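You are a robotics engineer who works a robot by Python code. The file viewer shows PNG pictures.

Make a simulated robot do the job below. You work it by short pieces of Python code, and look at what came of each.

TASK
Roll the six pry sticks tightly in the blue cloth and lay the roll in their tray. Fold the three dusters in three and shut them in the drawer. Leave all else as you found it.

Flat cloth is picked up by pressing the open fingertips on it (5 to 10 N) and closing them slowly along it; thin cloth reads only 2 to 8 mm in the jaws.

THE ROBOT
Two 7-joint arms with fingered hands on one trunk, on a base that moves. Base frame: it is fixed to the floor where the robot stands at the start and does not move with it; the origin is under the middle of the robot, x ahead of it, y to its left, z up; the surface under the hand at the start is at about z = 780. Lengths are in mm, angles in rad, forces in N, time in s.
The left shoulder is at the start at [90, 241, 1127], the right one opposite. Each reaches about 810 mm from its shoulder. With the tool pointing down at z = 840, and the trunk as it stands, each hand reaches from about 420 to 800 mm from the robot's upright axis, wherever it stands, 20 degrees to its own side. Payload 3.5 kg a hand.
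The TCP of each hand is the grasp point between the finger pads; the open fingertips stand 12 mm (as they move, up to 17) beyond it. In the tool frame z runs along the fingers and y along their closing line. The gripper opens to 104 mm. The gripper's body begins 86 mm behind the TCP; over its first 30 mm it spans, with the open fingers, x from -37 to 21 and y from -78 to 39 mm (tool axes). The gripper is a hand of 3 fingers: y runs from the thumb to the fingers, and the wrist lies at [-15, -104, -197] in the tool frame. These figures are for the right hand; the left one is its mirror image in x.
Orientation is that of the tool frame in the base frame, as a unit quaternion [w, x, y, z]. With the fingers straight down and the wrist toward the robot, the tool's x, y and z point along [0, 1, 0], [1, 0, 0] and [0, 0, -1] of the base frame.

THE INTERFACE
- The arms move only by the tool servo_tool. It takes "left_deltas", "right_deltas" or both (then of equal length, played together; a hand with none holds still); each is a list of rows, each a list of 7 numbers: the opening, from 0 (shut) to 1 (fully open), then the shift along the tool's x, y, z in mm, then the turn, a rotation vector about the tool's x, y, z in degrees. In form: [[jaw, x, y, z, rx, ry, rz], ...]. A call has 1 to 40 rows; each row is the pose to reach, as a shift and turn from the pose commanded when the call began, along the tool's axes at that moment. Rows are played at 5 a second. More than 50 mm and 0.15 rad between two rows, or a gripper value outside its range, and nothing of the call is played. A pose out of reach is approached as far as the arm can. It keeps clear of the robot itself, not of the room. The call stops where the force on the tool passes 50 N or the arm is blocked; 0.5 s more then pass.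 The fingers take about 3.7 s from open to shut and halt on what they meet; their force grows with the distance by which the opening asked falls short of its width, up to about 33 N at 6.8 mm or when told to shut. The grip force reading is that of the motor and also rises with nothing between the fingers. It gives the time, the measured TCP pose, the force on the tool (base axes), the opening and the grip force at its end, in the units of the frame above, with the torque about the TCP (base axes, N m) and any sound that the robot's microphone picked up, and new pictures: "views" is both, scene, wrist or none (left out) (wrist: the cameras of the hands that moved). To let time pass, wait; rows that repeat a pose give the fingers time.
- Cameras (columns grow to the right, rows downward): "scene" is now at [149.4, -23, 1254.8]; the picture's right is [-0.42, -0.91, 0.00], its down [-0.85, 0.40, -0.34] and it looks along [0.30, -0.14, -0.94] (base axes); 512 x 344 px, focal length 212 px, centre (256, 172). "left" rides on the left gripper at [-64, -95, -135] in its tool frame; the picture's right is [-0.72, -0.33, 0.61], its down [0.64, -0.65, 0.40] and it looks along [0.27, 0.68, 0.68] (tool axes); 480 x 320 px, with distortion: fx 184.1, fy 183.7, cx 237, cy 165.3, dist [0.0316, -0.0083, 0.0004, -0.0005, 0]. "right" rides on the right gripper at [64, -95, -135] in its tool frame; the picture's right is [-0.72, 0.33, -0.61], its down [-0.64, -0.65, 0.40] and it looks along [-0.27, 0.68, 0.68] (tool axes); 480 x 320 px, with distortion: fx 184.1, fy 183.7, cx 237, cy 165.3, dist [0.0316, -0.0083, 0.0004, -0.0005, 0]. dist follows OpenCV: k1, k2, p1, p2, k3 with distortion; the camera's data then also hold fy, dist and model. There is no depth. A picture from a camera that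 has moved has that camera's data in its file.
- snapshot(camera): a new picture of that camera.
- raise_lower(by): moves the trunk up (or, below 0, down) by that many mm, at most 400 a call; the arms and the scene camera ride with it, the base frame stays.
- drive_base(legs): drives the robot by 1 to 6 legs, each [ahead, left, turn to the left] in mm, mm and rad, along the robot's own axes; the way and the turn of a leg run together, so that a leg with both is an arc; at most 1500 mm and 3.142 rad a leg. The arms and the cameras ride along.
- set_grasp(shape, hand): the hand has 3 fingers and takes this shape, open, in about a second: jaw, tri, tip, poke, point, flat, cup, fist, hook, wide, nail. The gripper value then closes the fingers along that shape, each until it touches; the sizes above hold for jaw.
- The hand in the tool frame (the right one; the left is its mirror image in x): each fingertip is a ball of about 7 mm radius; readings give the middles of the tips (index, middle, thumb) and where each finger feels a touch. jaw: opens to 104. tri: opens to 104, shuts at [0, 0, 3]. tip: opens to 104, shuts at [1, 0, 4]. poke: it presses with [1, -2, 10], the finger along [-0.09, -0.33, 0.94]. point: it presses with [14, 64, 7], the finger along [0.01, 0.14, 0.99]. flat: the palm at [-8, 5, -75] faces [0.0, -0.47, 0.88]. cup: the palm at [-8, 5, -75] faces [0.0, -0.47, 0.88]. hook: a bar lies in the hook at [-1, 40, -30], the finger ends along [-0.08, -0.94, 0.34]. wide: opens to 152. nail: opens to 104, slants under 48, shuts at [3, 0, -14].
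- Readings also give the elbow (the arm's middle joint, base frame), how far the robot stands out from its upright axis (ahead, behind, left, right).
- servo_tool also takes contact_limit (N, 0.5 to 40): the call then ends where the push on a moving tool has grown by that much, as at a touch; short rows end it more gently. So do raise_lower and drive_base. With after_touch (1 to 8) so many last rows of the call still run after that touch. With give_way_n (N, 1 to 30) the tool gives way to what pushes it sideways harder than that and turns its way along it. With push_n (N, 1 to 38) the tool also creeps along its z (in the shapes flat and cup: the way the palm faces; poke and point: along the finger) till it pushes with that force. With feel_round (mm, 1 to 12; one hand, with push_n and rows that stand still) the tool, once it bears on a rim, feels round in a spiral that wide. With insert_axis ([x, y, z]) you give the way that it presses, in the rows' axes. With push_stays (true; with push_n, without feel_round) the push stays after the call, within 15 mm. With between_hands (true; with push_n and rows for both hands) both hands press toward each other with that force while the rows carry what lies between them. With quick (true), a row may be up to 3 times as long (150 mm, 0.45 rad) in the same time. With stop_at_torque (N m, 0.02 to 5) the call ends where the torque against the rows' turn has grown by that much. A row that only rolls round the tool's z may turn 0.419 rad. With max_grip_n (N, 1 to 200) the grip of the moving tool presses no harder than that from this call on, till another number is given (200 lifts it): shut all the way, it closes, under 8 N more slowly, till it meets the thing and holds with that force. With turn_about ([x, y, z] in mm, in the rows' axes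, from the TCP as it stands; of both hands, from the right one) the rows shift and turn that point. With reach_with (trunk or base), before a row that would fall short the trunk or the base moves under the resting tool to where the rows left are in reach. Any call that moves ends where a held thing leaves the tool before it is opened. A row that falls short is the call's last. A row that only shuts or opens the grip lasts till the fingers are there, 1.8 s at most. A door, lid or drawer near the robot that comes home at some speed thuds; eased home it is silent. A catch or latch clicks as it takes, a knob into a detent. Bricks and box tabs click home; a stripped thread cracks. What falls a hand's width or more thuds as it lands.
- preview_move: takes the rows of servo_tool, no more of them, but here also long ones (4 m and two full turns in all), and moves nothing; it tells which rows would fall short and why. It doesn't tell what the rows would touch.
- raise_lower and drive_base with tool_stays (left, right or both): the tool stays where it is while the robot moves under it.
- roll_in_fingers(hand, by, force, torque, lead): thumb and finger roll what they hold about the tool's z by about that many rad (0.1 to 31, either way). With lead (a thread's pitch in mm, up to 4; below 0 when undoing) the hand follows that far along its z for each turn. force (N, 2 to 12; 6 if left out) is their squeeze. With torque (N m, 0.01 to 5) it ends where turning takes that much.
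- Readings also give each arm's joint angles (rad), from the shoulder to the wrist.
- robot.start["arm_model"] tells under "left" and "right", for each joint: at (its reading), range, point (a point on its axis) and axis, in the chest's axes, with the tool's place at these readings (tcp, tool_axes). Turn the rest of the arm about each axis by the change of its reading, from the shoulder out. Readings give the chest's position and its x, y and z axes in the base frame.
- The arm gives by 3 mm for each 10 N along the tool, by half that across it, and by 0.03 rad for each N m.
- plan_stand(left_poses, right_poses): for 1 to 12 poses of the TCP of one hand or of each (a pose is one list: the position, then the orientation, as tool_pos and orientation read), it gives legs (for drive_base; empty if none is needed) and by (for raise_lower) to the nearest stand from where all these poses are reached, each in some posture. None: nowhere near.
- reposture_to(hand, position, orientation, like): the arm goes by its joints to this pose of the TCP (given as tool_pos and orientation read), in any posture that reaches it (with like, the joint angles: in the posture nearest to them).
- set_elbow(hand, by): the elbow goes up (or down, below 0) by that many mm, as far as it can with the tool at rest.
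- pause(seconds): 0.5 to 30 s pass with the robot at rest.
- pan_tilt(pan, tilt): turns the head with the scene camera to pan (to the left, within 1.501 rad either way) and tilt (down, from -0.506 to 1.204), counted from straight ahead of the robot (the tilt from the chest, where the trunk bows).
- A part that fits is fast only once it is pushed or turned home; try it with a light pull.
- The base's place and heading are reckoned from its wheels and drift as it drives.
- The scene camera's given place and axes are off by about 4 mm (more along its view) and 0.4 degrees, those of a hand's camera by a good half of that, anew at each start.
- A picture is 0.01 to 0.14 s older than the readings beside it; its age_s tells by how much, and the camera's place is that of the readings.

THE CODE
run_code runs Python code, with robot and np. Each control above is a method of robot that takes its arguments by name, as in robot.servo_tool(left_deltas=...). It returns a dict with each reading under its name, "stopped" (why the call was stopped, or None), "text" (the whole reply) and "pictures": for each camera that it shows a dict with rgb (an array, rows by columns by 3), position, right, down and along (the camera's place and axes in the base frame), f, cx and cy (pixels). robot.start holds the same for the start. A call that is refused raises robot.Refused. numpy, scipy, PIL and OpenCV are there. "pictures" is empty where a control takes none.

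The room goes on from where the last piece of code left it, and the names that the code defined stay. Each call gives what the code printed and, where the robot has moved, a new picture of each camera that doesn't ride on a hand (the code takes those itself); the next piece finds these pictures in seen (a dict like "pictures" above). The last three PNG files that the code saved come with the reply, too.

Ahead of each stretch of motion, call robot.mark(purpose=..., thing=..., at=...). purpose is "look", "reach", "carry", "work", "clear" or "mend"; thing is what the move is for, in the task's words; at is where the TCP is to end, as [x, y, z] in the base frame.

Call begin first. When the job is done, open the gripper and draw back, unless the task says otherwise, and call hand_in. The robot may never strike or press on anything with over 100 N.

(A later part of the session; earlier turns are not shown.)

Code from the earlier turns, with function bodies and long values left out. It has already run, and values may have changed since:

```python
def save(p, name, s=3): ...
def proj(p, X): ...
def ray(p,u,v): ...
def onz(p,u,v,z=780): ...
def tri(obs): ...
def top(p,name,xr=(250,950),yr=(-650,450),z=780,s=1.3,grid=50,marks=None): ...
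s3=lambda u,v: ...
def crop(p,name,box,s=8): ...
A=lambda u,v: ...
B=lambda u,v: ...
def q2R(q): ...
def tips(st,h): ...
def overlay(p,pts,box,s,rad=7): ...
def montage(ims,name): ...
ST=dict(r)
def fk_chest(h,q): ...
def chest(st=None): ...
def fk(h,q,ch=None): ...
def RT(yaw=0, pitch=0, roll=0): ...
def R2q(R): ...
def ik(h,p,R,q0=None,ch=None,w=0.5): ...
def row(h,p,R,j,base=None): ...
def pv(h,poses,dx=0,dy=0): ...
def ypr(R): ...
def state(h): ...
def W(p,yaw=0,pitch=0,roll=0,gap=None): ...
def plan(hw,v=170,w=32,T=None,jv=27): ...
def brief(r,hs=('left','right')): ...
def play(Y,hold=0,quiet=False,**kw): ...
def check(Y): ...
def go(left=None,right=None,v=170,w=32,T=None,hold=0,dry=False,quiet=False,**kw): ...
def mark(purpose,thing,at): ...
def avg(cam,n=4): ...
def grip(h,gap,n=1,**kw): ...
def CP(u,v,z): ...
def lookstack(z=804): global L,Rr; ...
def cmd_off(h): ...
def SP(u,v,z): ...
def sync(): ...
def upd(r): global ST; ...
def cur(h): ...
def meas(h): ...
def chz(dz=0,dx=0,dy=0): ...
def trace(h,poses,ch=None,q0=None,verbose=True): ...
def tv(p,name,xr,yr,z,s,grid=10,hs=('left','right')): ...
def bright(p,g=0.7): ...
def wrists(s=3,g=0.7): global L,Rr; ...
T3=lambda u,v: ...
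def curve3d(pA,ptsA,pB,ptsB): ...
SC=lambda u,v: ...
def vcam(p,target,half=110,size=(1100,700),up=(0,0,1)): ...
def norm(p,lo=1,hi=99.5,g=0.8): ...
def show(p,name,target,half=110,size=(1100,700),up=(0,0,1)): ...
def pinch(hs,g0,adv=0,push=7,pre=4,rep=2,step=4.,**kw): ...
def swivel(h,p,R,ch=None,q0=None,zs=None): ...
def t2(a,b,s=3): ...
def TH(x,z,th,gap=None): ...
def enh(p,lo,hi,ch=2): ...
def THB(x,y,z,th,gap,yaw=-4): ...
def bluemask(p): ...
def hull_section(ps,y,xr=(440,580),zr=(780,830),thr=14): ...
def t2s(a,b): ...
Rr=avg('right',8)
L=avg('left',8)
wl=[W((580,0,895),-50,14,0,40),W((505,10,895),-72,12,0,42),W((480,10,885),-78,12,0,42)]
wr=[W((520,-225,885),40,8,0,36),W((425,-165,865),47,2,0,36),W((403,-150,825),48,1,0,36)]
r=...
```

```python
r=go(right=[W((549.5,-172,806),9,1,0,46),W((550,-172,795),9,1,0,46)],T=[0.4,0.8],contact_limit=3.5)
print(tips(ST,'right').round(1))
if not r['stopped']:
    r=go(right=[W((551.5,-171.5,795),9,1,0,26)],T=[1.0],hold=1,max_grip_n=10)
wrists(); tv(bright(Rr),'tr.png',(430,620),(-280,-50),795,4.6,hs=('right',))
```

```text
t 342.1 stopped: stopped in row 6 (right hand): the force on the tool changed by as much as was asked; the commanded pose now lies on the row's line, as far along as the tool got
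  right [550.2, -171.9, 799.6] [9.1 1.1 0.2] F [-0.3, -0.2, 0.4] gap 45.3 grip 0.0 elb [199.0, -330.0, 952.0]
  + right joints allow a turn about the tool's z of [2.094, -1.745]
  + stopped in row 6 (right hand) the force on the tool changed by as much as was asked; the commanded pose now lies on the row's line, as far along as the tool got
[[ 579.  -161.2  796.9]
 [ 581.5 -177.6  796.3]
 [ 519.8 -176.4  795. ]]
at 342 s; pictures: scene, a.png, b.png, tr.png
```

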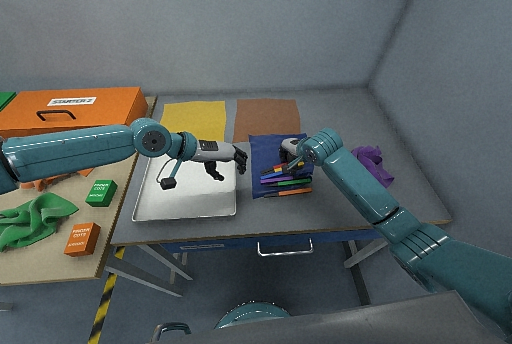

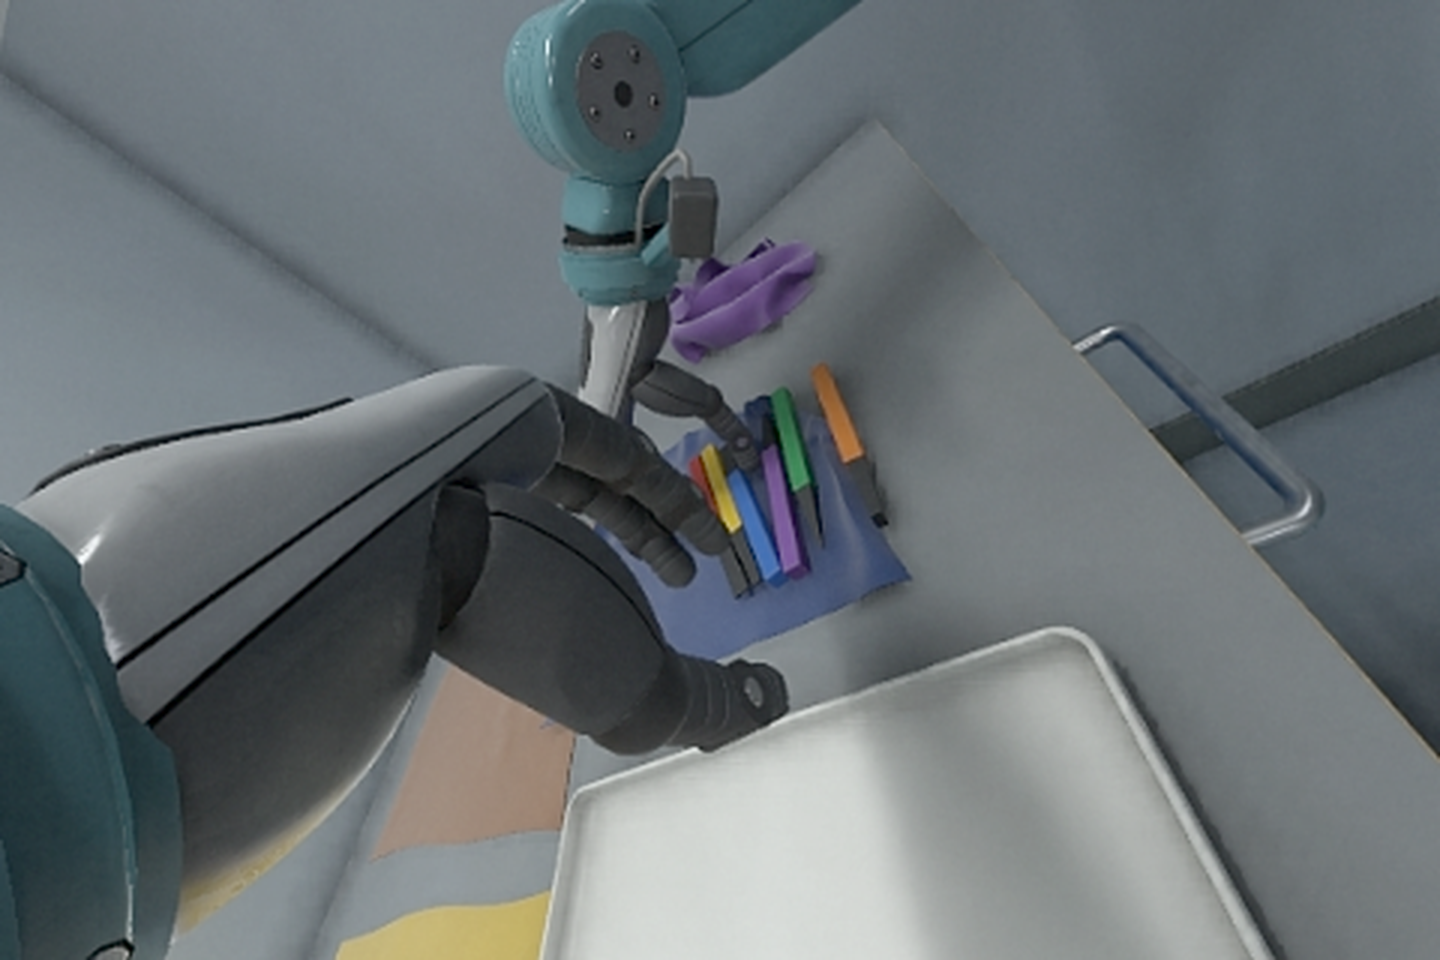

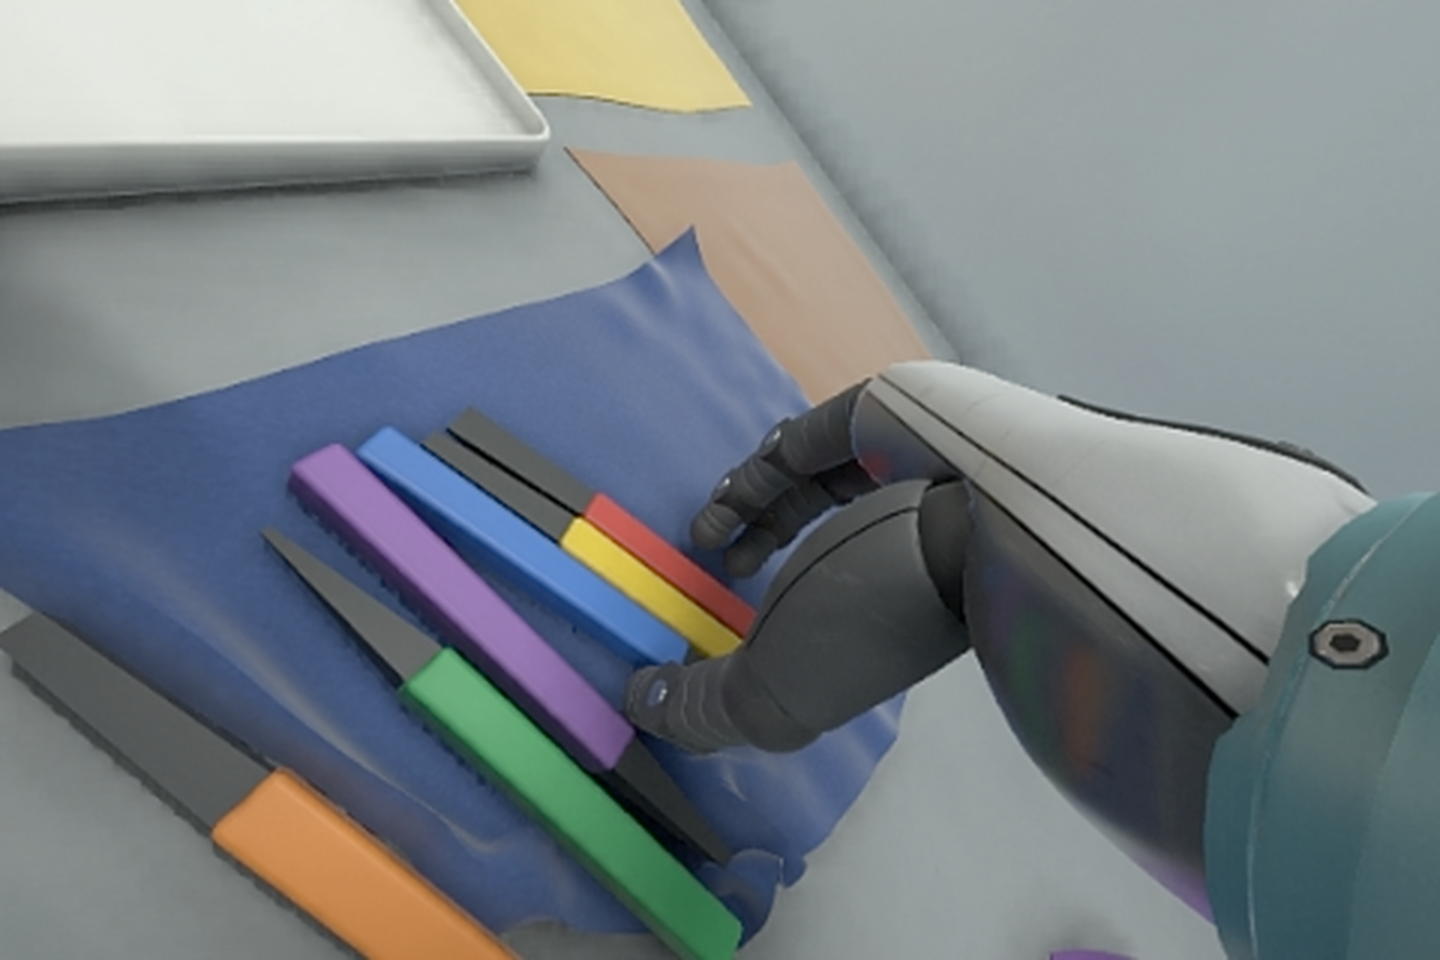

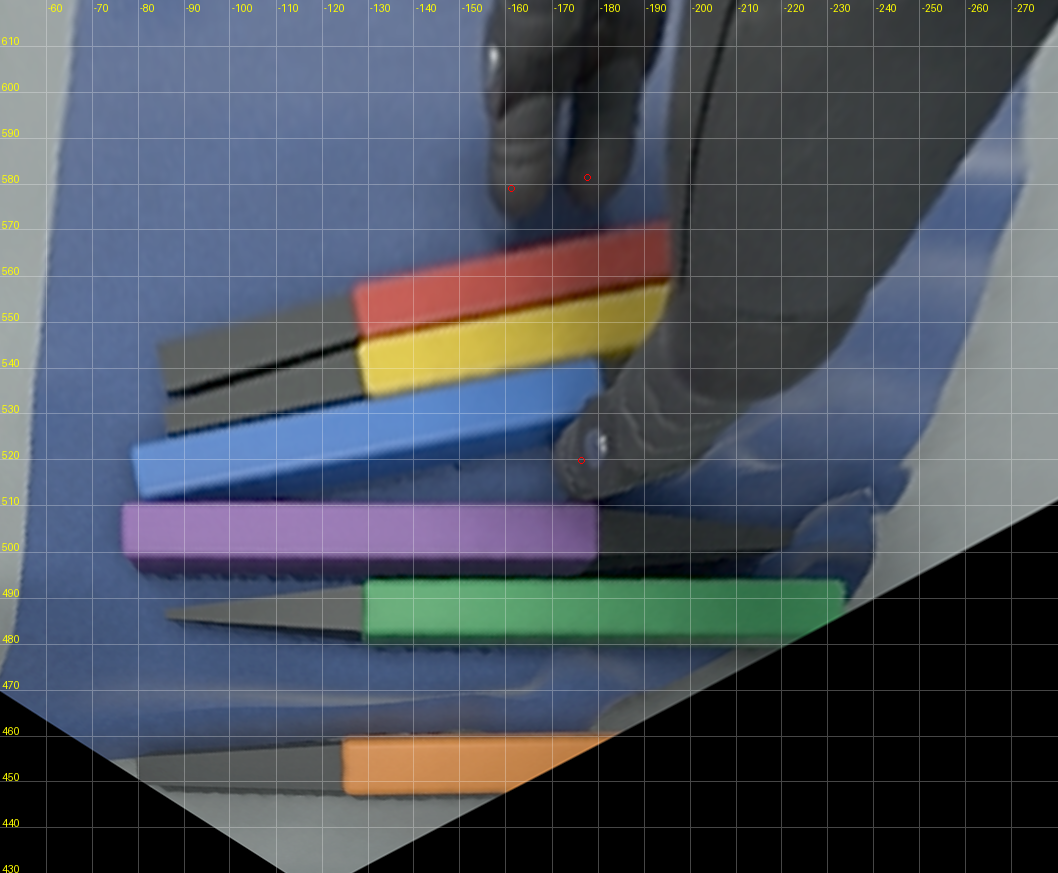

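```python
r=go(right=[W((551,-169,795),9,1,0,44),W((550.5,-167,795),9,1,0,26)],T=[0.5,0.9],hold=1,max_grip_n=10)
assert 32<r['right_finger_gap']<40
mark('carry','pry sticks: lower row',[570,-180,796])
r=go(right=[W((554,-169,803),7,1,0),W((567,-178,804),-4,1,0),W((570,-180,799),-7,1,0)],T=[0.4,0.7,0.4])
wrists(); tv(bright(Rr),'tr.png',(470,660),(-290,-50),798,4.4,hs=('right',)); S=avg('scene',6); top(bright(S),'ts.png',(400,730),(-300,-20),786,3,20)
```

```text
t 354.0 stopped: None
  right [550.8, -167.3, 795.2] [9.1 1.2 0.2] F [-0.2, 0.2, 0.5] gap 33.6 grip 10.1 elb [200.0, -326.0, 951.0]
  + right_touch [[5.8, 19.0, 2.9], [-11.2, 18.6, 3.9], [-0.1, -17.7, 3.6]]
  + right joints allow a turn about the tool's z of [2.094, -1.745]
t 356.1 stopped: None
  right [570.1, -180.0, 798.5] [-7.2  0.7 -0. ] F [0.4, -0.7, -0.4] gap 33.6 grip 10.2 elb [212.0, -298.0, 949.0]
  + right_touch [[5.5, 18.8, 3.3], [-11.4, 19.0, 3.7], [0.4, -18.1, 3.7]]
  + right joints allow a turn about the tool's z of [1.571, -1.92]
at 357 s; pictures: scene, b.png, tr.png, ts.png
```

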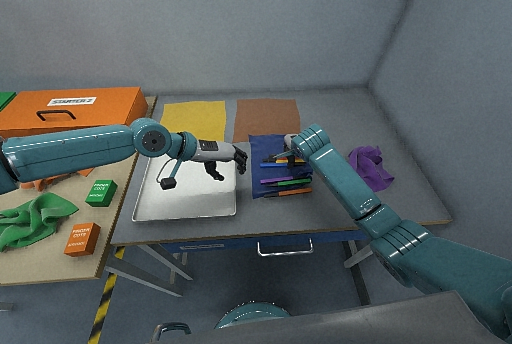

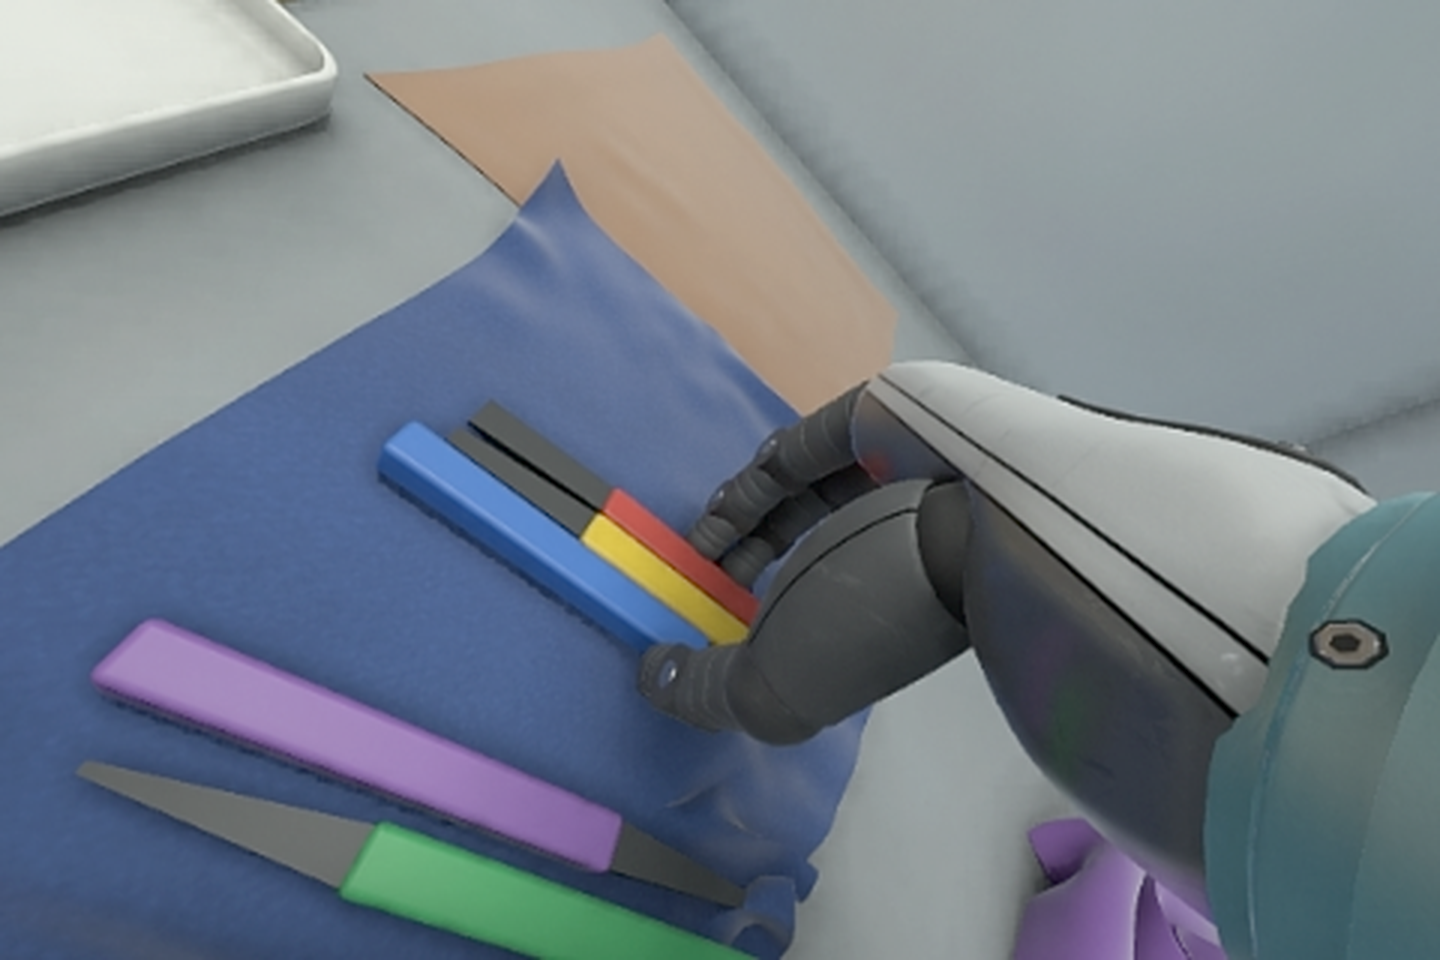

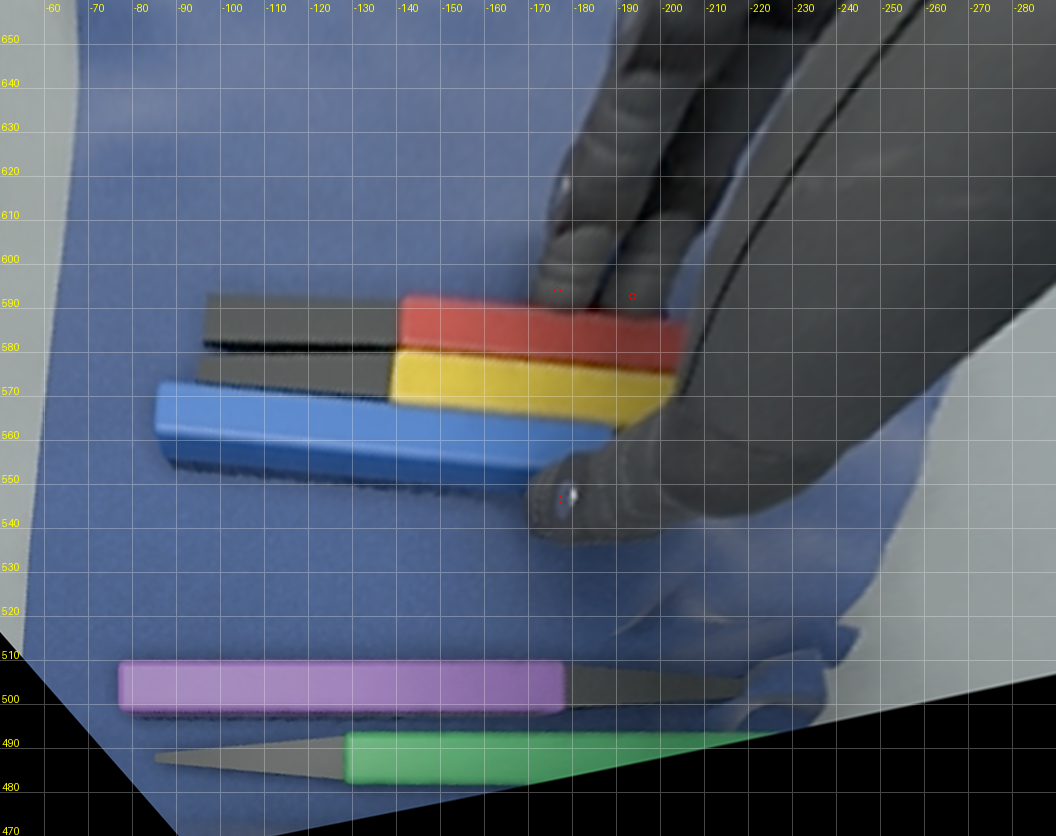

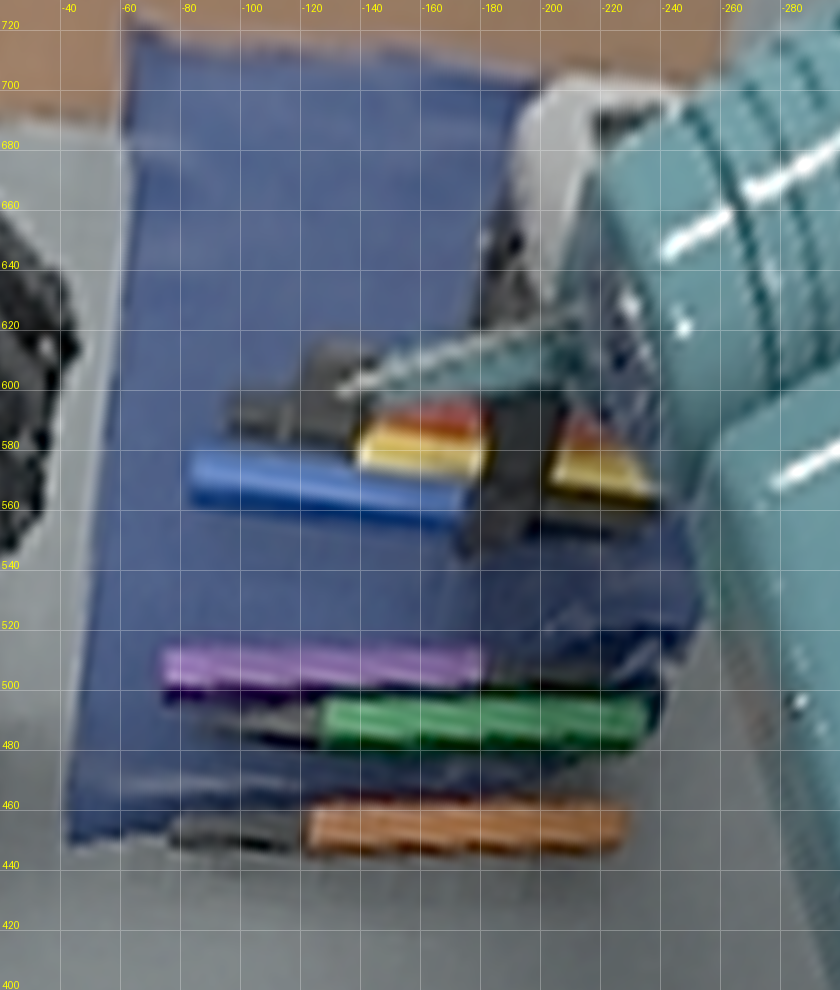

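```python
r=go(right=[W((570,-186,798),-7,1,0),W((569.5,-186,795.2),-7,1,0)],T=[0.4,0.4])
mark('reach','pry sticks: green and purple',[496,-154,795])
r=go(right=[W((569.5,-186,795.2),-7,1,0,42),W((568,-184,820),-6,1,0,42),W((515,-160,826),-3,1,0,36),W((496.5,-154,812),-2,1,0,34)],T=[0.6,0.5,0.6,0.5])
r=go(right=[W((496.5,-154,795),-2,1,0,34)],T=[0.7],contact_limit=3.5)
if not r['stopped']: r=go(right=[W((496,-154,795),-2,1,0,14)],T=[0.8],hold=1,max_grip_n=10)
wrists(); tv(bright(Rr),'tr.png',(430,620),(-290,-50),795,4.4,hs=('right',))
```

```text
t 360.4 stopped: None
  right [570.0, -186.2, 795.9] [-7.1  1.1 -0.1] F [0.1, 0.2, -0.6] gap 33.3 grip 9.8 elb [209.0, -302.0, 949.0]
  + right_touch [[5.7, 19.4, 4.0], [-11.9, 19.3, 4.3], [-0.7, -18.3, 3.3]]
  + right joints allow a turn about the tool's z of [1.745, -1.92]
t 362.9 stopped: None
  right [496.4, -153.7, 812.1] [-1.8  1.2  0.1] F [0.1, -0.4, 0.0] gap 34.2 grip 0.1 elb [162.0, -312.0, 930.0]
  + right joints allow a turn about the tool's z of [1.396, -3.665]
t 364.2 stopped: None
  right [496.6, -154.1, 794.9] [-1.8  1.1  0.1] F [0.8, 1.0, 0.3] gap 34.2 grip 0.0 elb [157.0, -312.0, 928.0]
  + right joints allow a turn about the tool's z of [1.222, -3.491]
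t 370.4 stopped: None
  right [496.4, -154.2, 795.2] [-2.3  1.1 -0.4] F [0.4, 0.6, 0.5] gap 19.5 grip 9.7 elb [158.0, -310.0, 928.0]
  + right_touch [[5.7, 12.1, 3.5], [-10.6, 11.4, 3.1], [0.0, -13.0, 3.2]]
  + right joints allow a turn about the tool's z of [1.222, -3.491]
at 370 s; pictures: scene, a.png, b.png, tr.png
```

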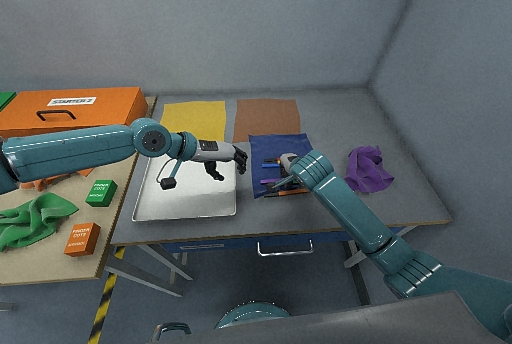

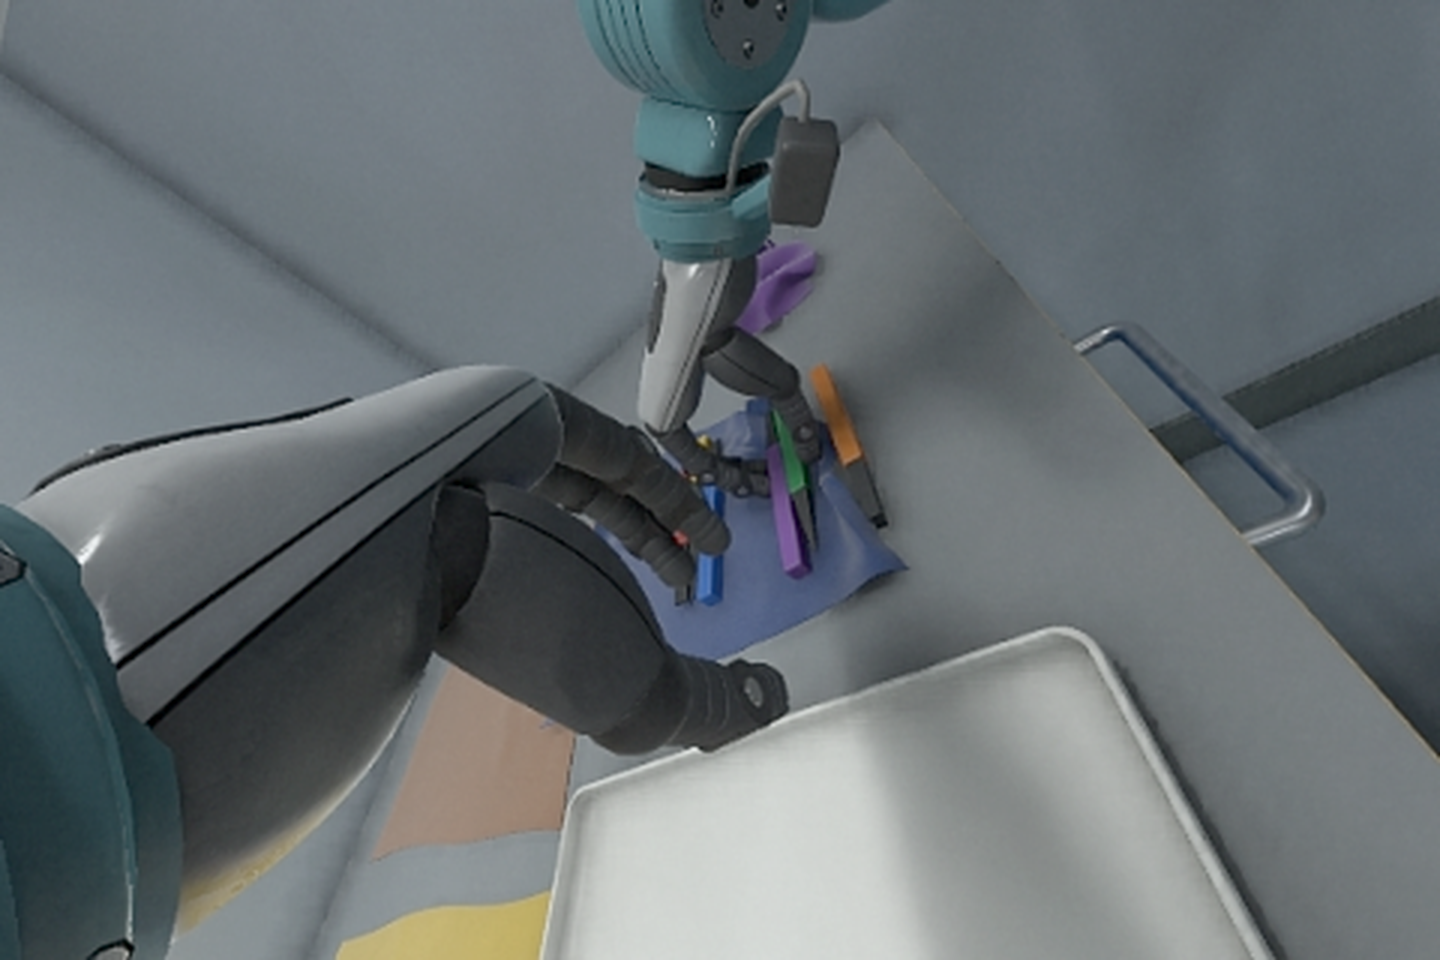

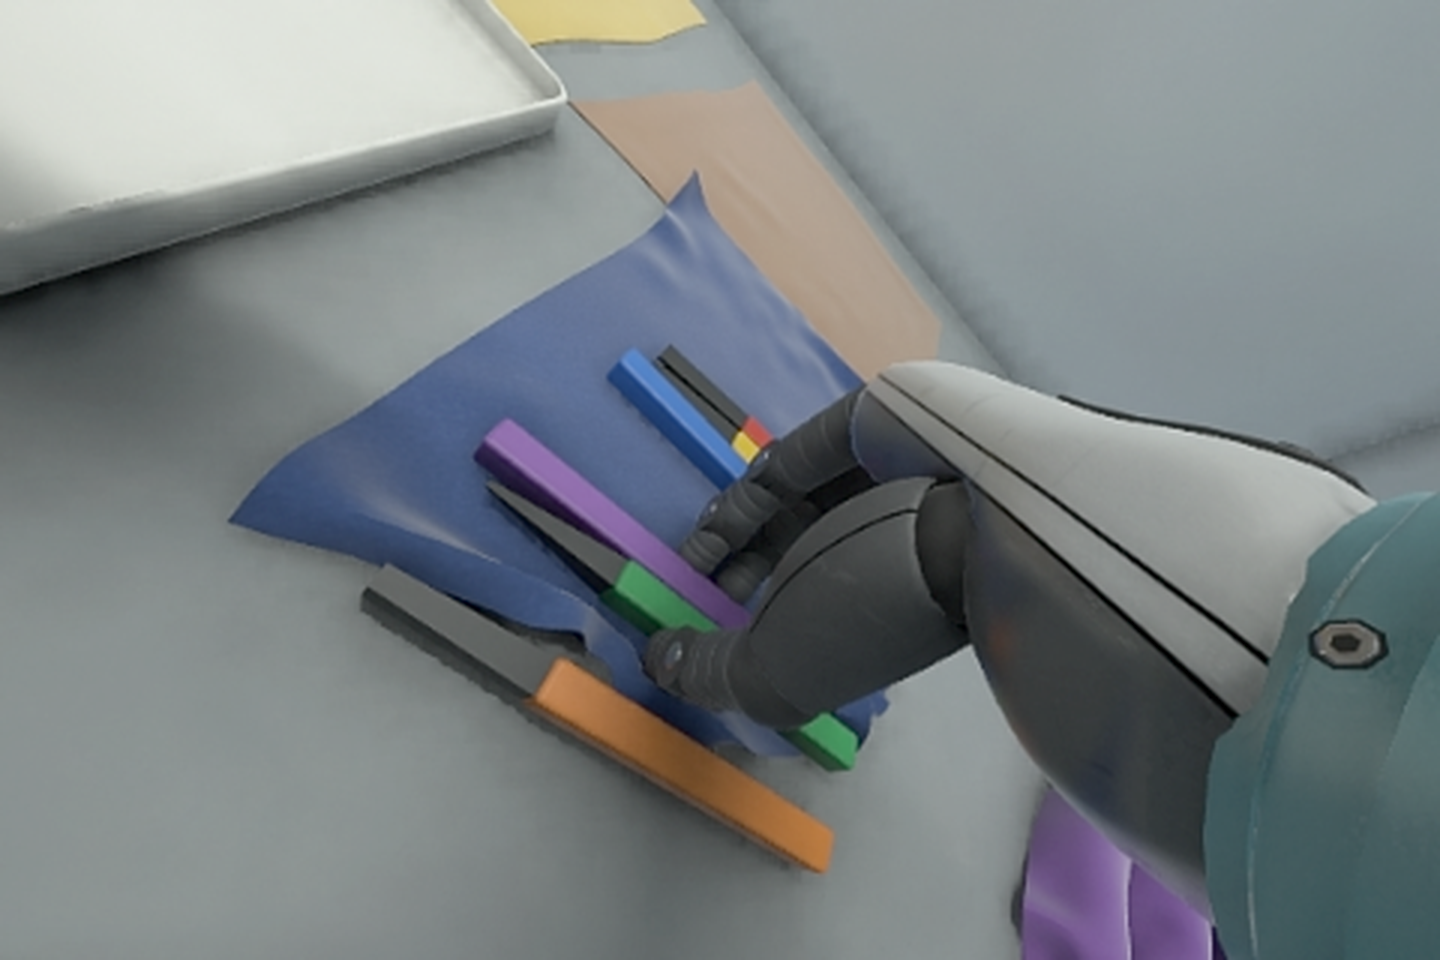

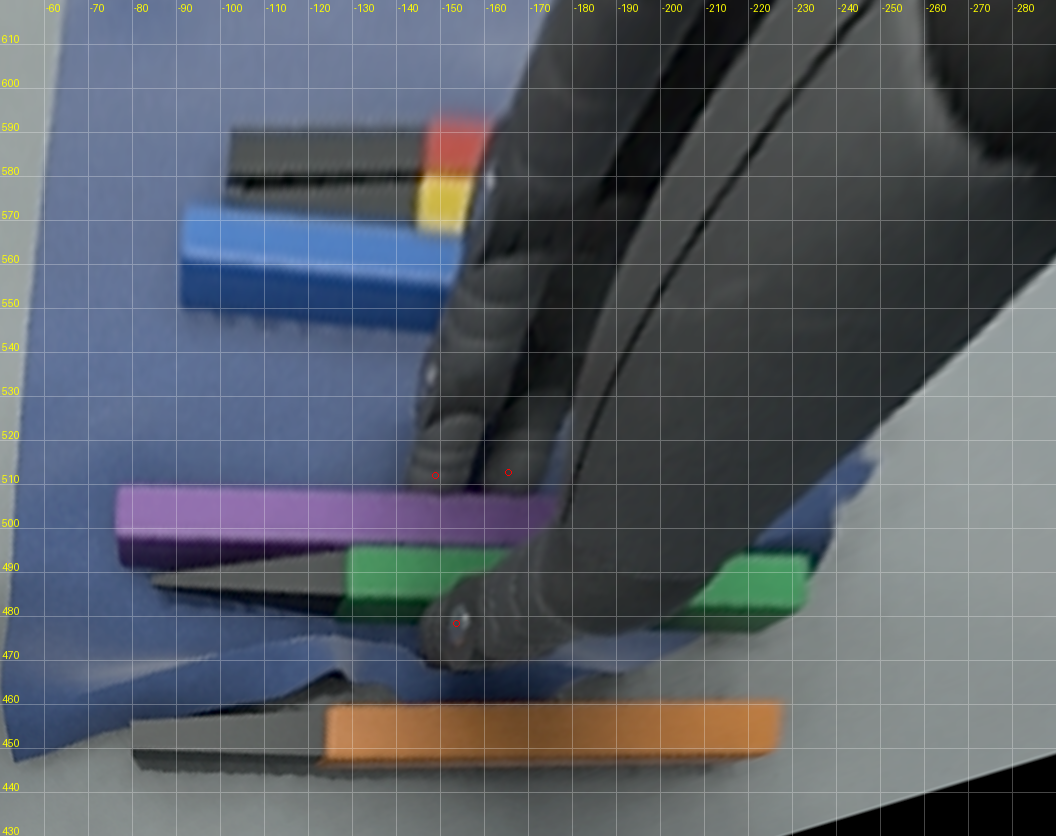

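```python
mark('carry','pry sticks: green and purple',[572,-170,807])
r=go(right=[W((497,-149,806),-2,1,0),W((503,-150,822),-2.5,1,0)],T=[0.5,0.5])
wrists(); save(bright(L),'a.png',3)
```

```text
t 371.9 stopped: None
  right [502.7, -150.1, 821.4] [-2.3  0.6  0.1] F [-0.3, 0.0, -0.3] gap 19.5 grip 10.3 elb [174.0, -310.0, 934.0]
  + right_touch [[5.9, 11.6, 3.8], [-10.7, 12.2, 3.3], [0.0, -13.1, 3.1]]
  + right joints allow a turn about the tool's z of [1.396, -3.491]
at 372 s; pictures: scene, b.png, a.png
```

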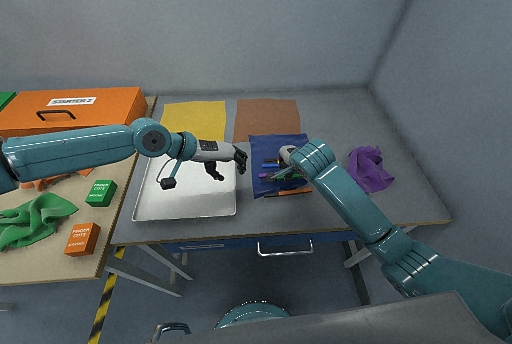

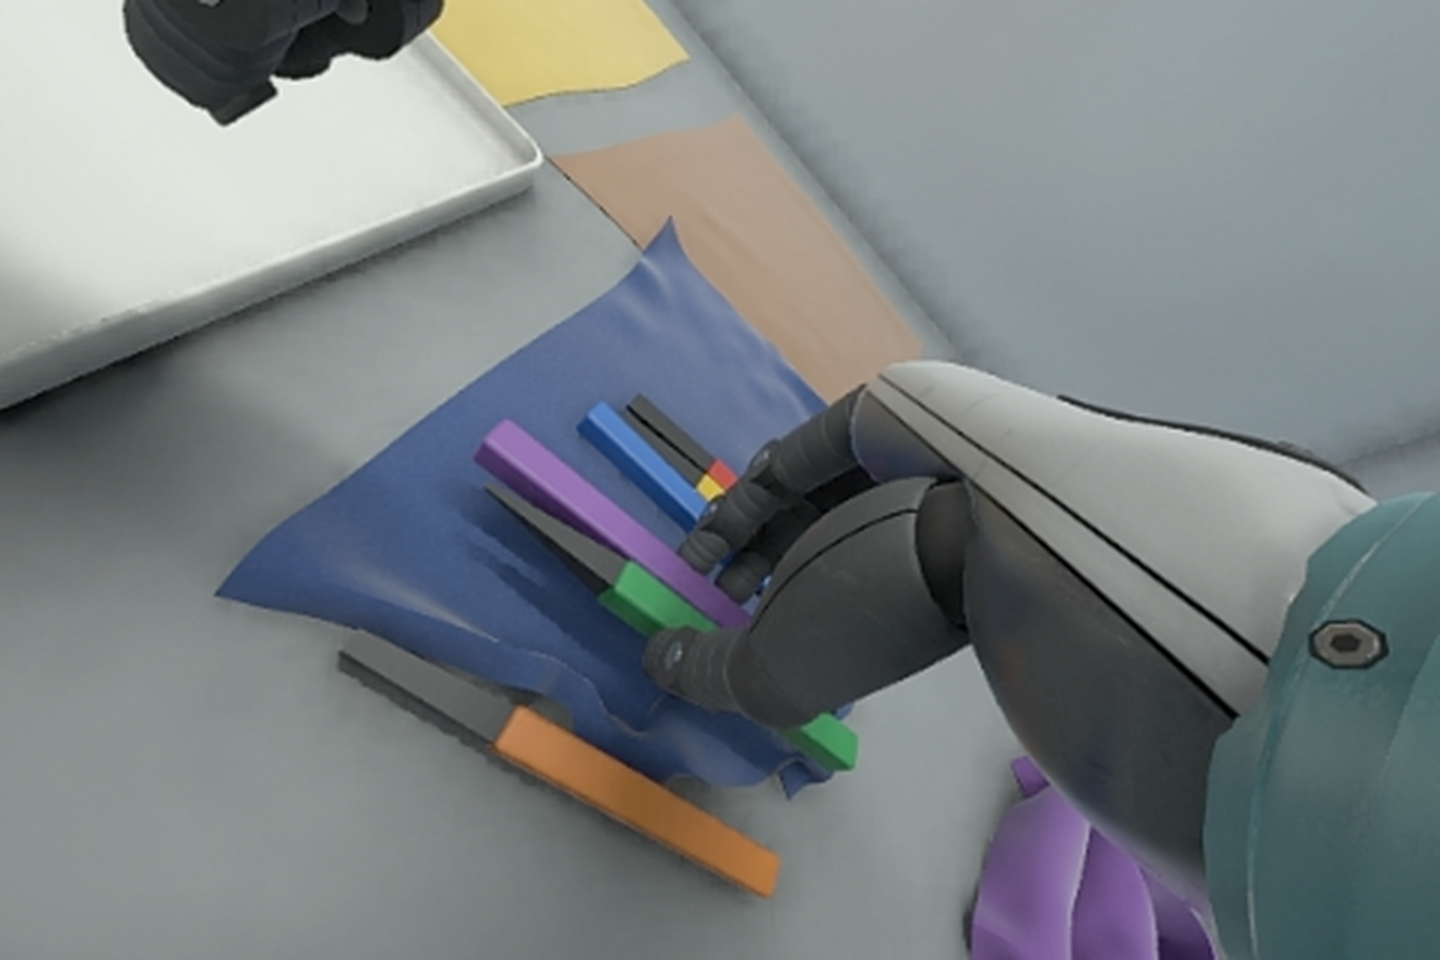

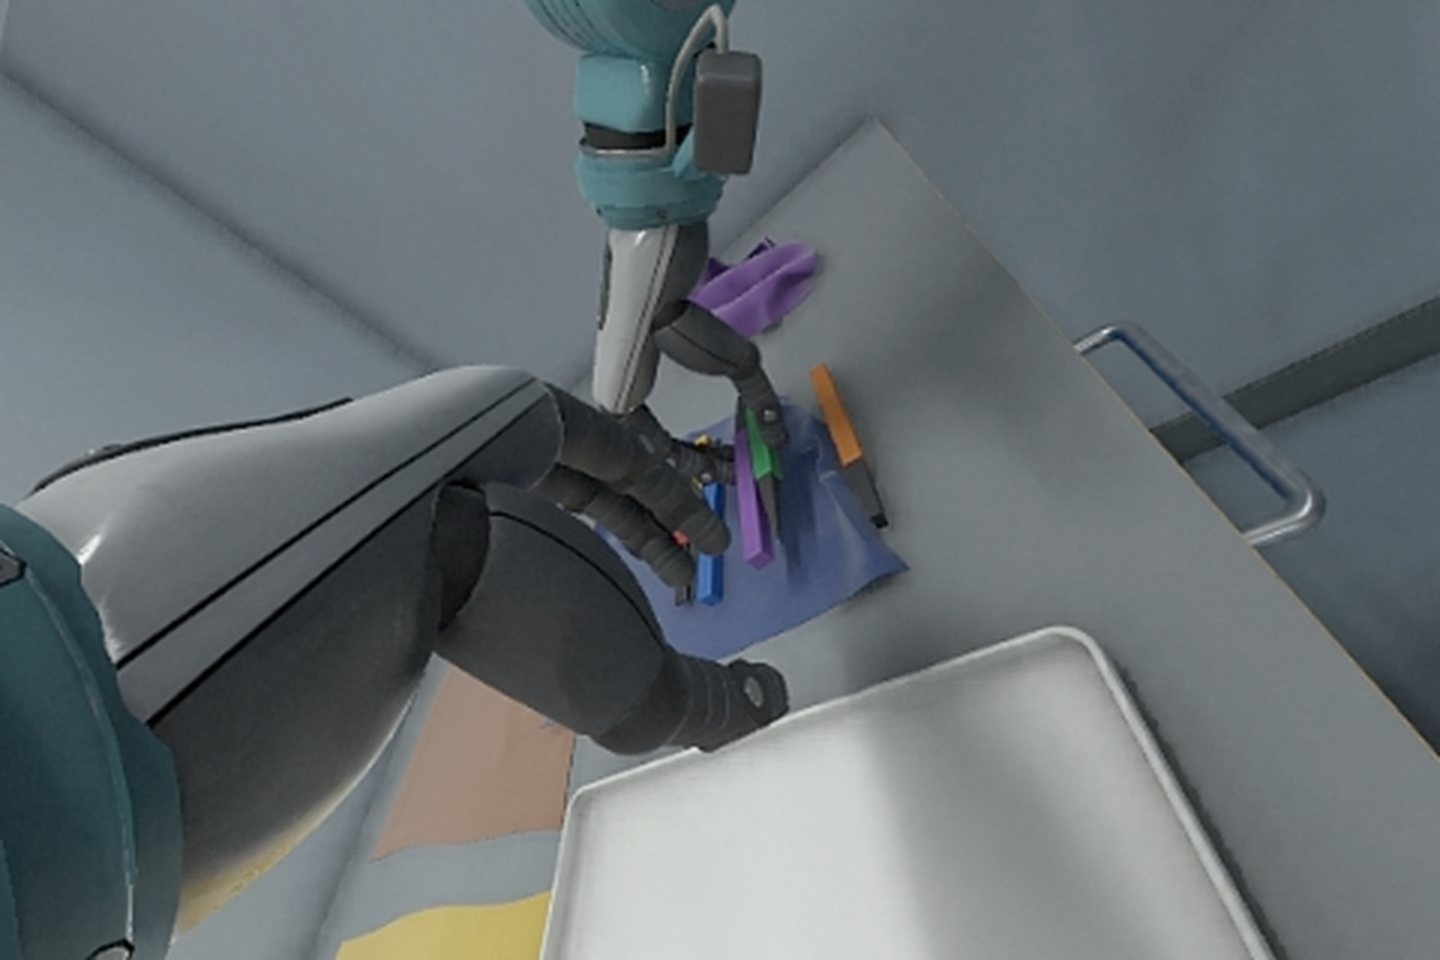

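```python
r=go(right=[W((555,-166,826),-5.5,1,0),W((572,-170,816),-6,1,0),W((572,-170,807.8),-6,1,0)],T=[0.6,0.5,0.6])
mark('reach','orange pry stick',[454,-168,794])
r=go(right=[W((572,-170,807.8),-6,1,0,30),W((570,-170,832),-6,1,0,32),W((490,-169,836),-3,1,0,30),W((455,-168,812),-2,1,0,28),W((453.5,-168,793.8),-2,1,0,24)],T=[0.7,0.5,0.7,0.6,0.6])
wrists(); tv(bright(Rr),'tr.png',(430,620),(-290,-50),793,4.4,hs=('right',)); save(bright(L),'a.png',3)
```

```text
t 374.0 stopped: None
  right [572.0, -170.1, 807.7] [-6.   1.1 -0. ] F [0.4, -0.1, 0.3] gap 19.5 grip 10.0 elb [215.0, -294.0, 950.0]
  + right_touch [[6.1, 11.9, 3.6], [-11.3, 12.0, 3.2], [0.7, -13.3, 3.0]]
  + right joints allow a turn about the tool's z of [1.571, -1.92]
t 378.0 stopped: None
  right [453.6, -166.9, 793.6] [-2.1  1.3  0.2] F [0.7, 0.7, 0.5] gap 25.5 grip 0.1 elb [120.0, -334.0, 924.0]
  + right joints allow a turn about the tool's z of [1.047, -4.014]
at 378 s; pictures: scene, b.png, tr.png, a.png
```

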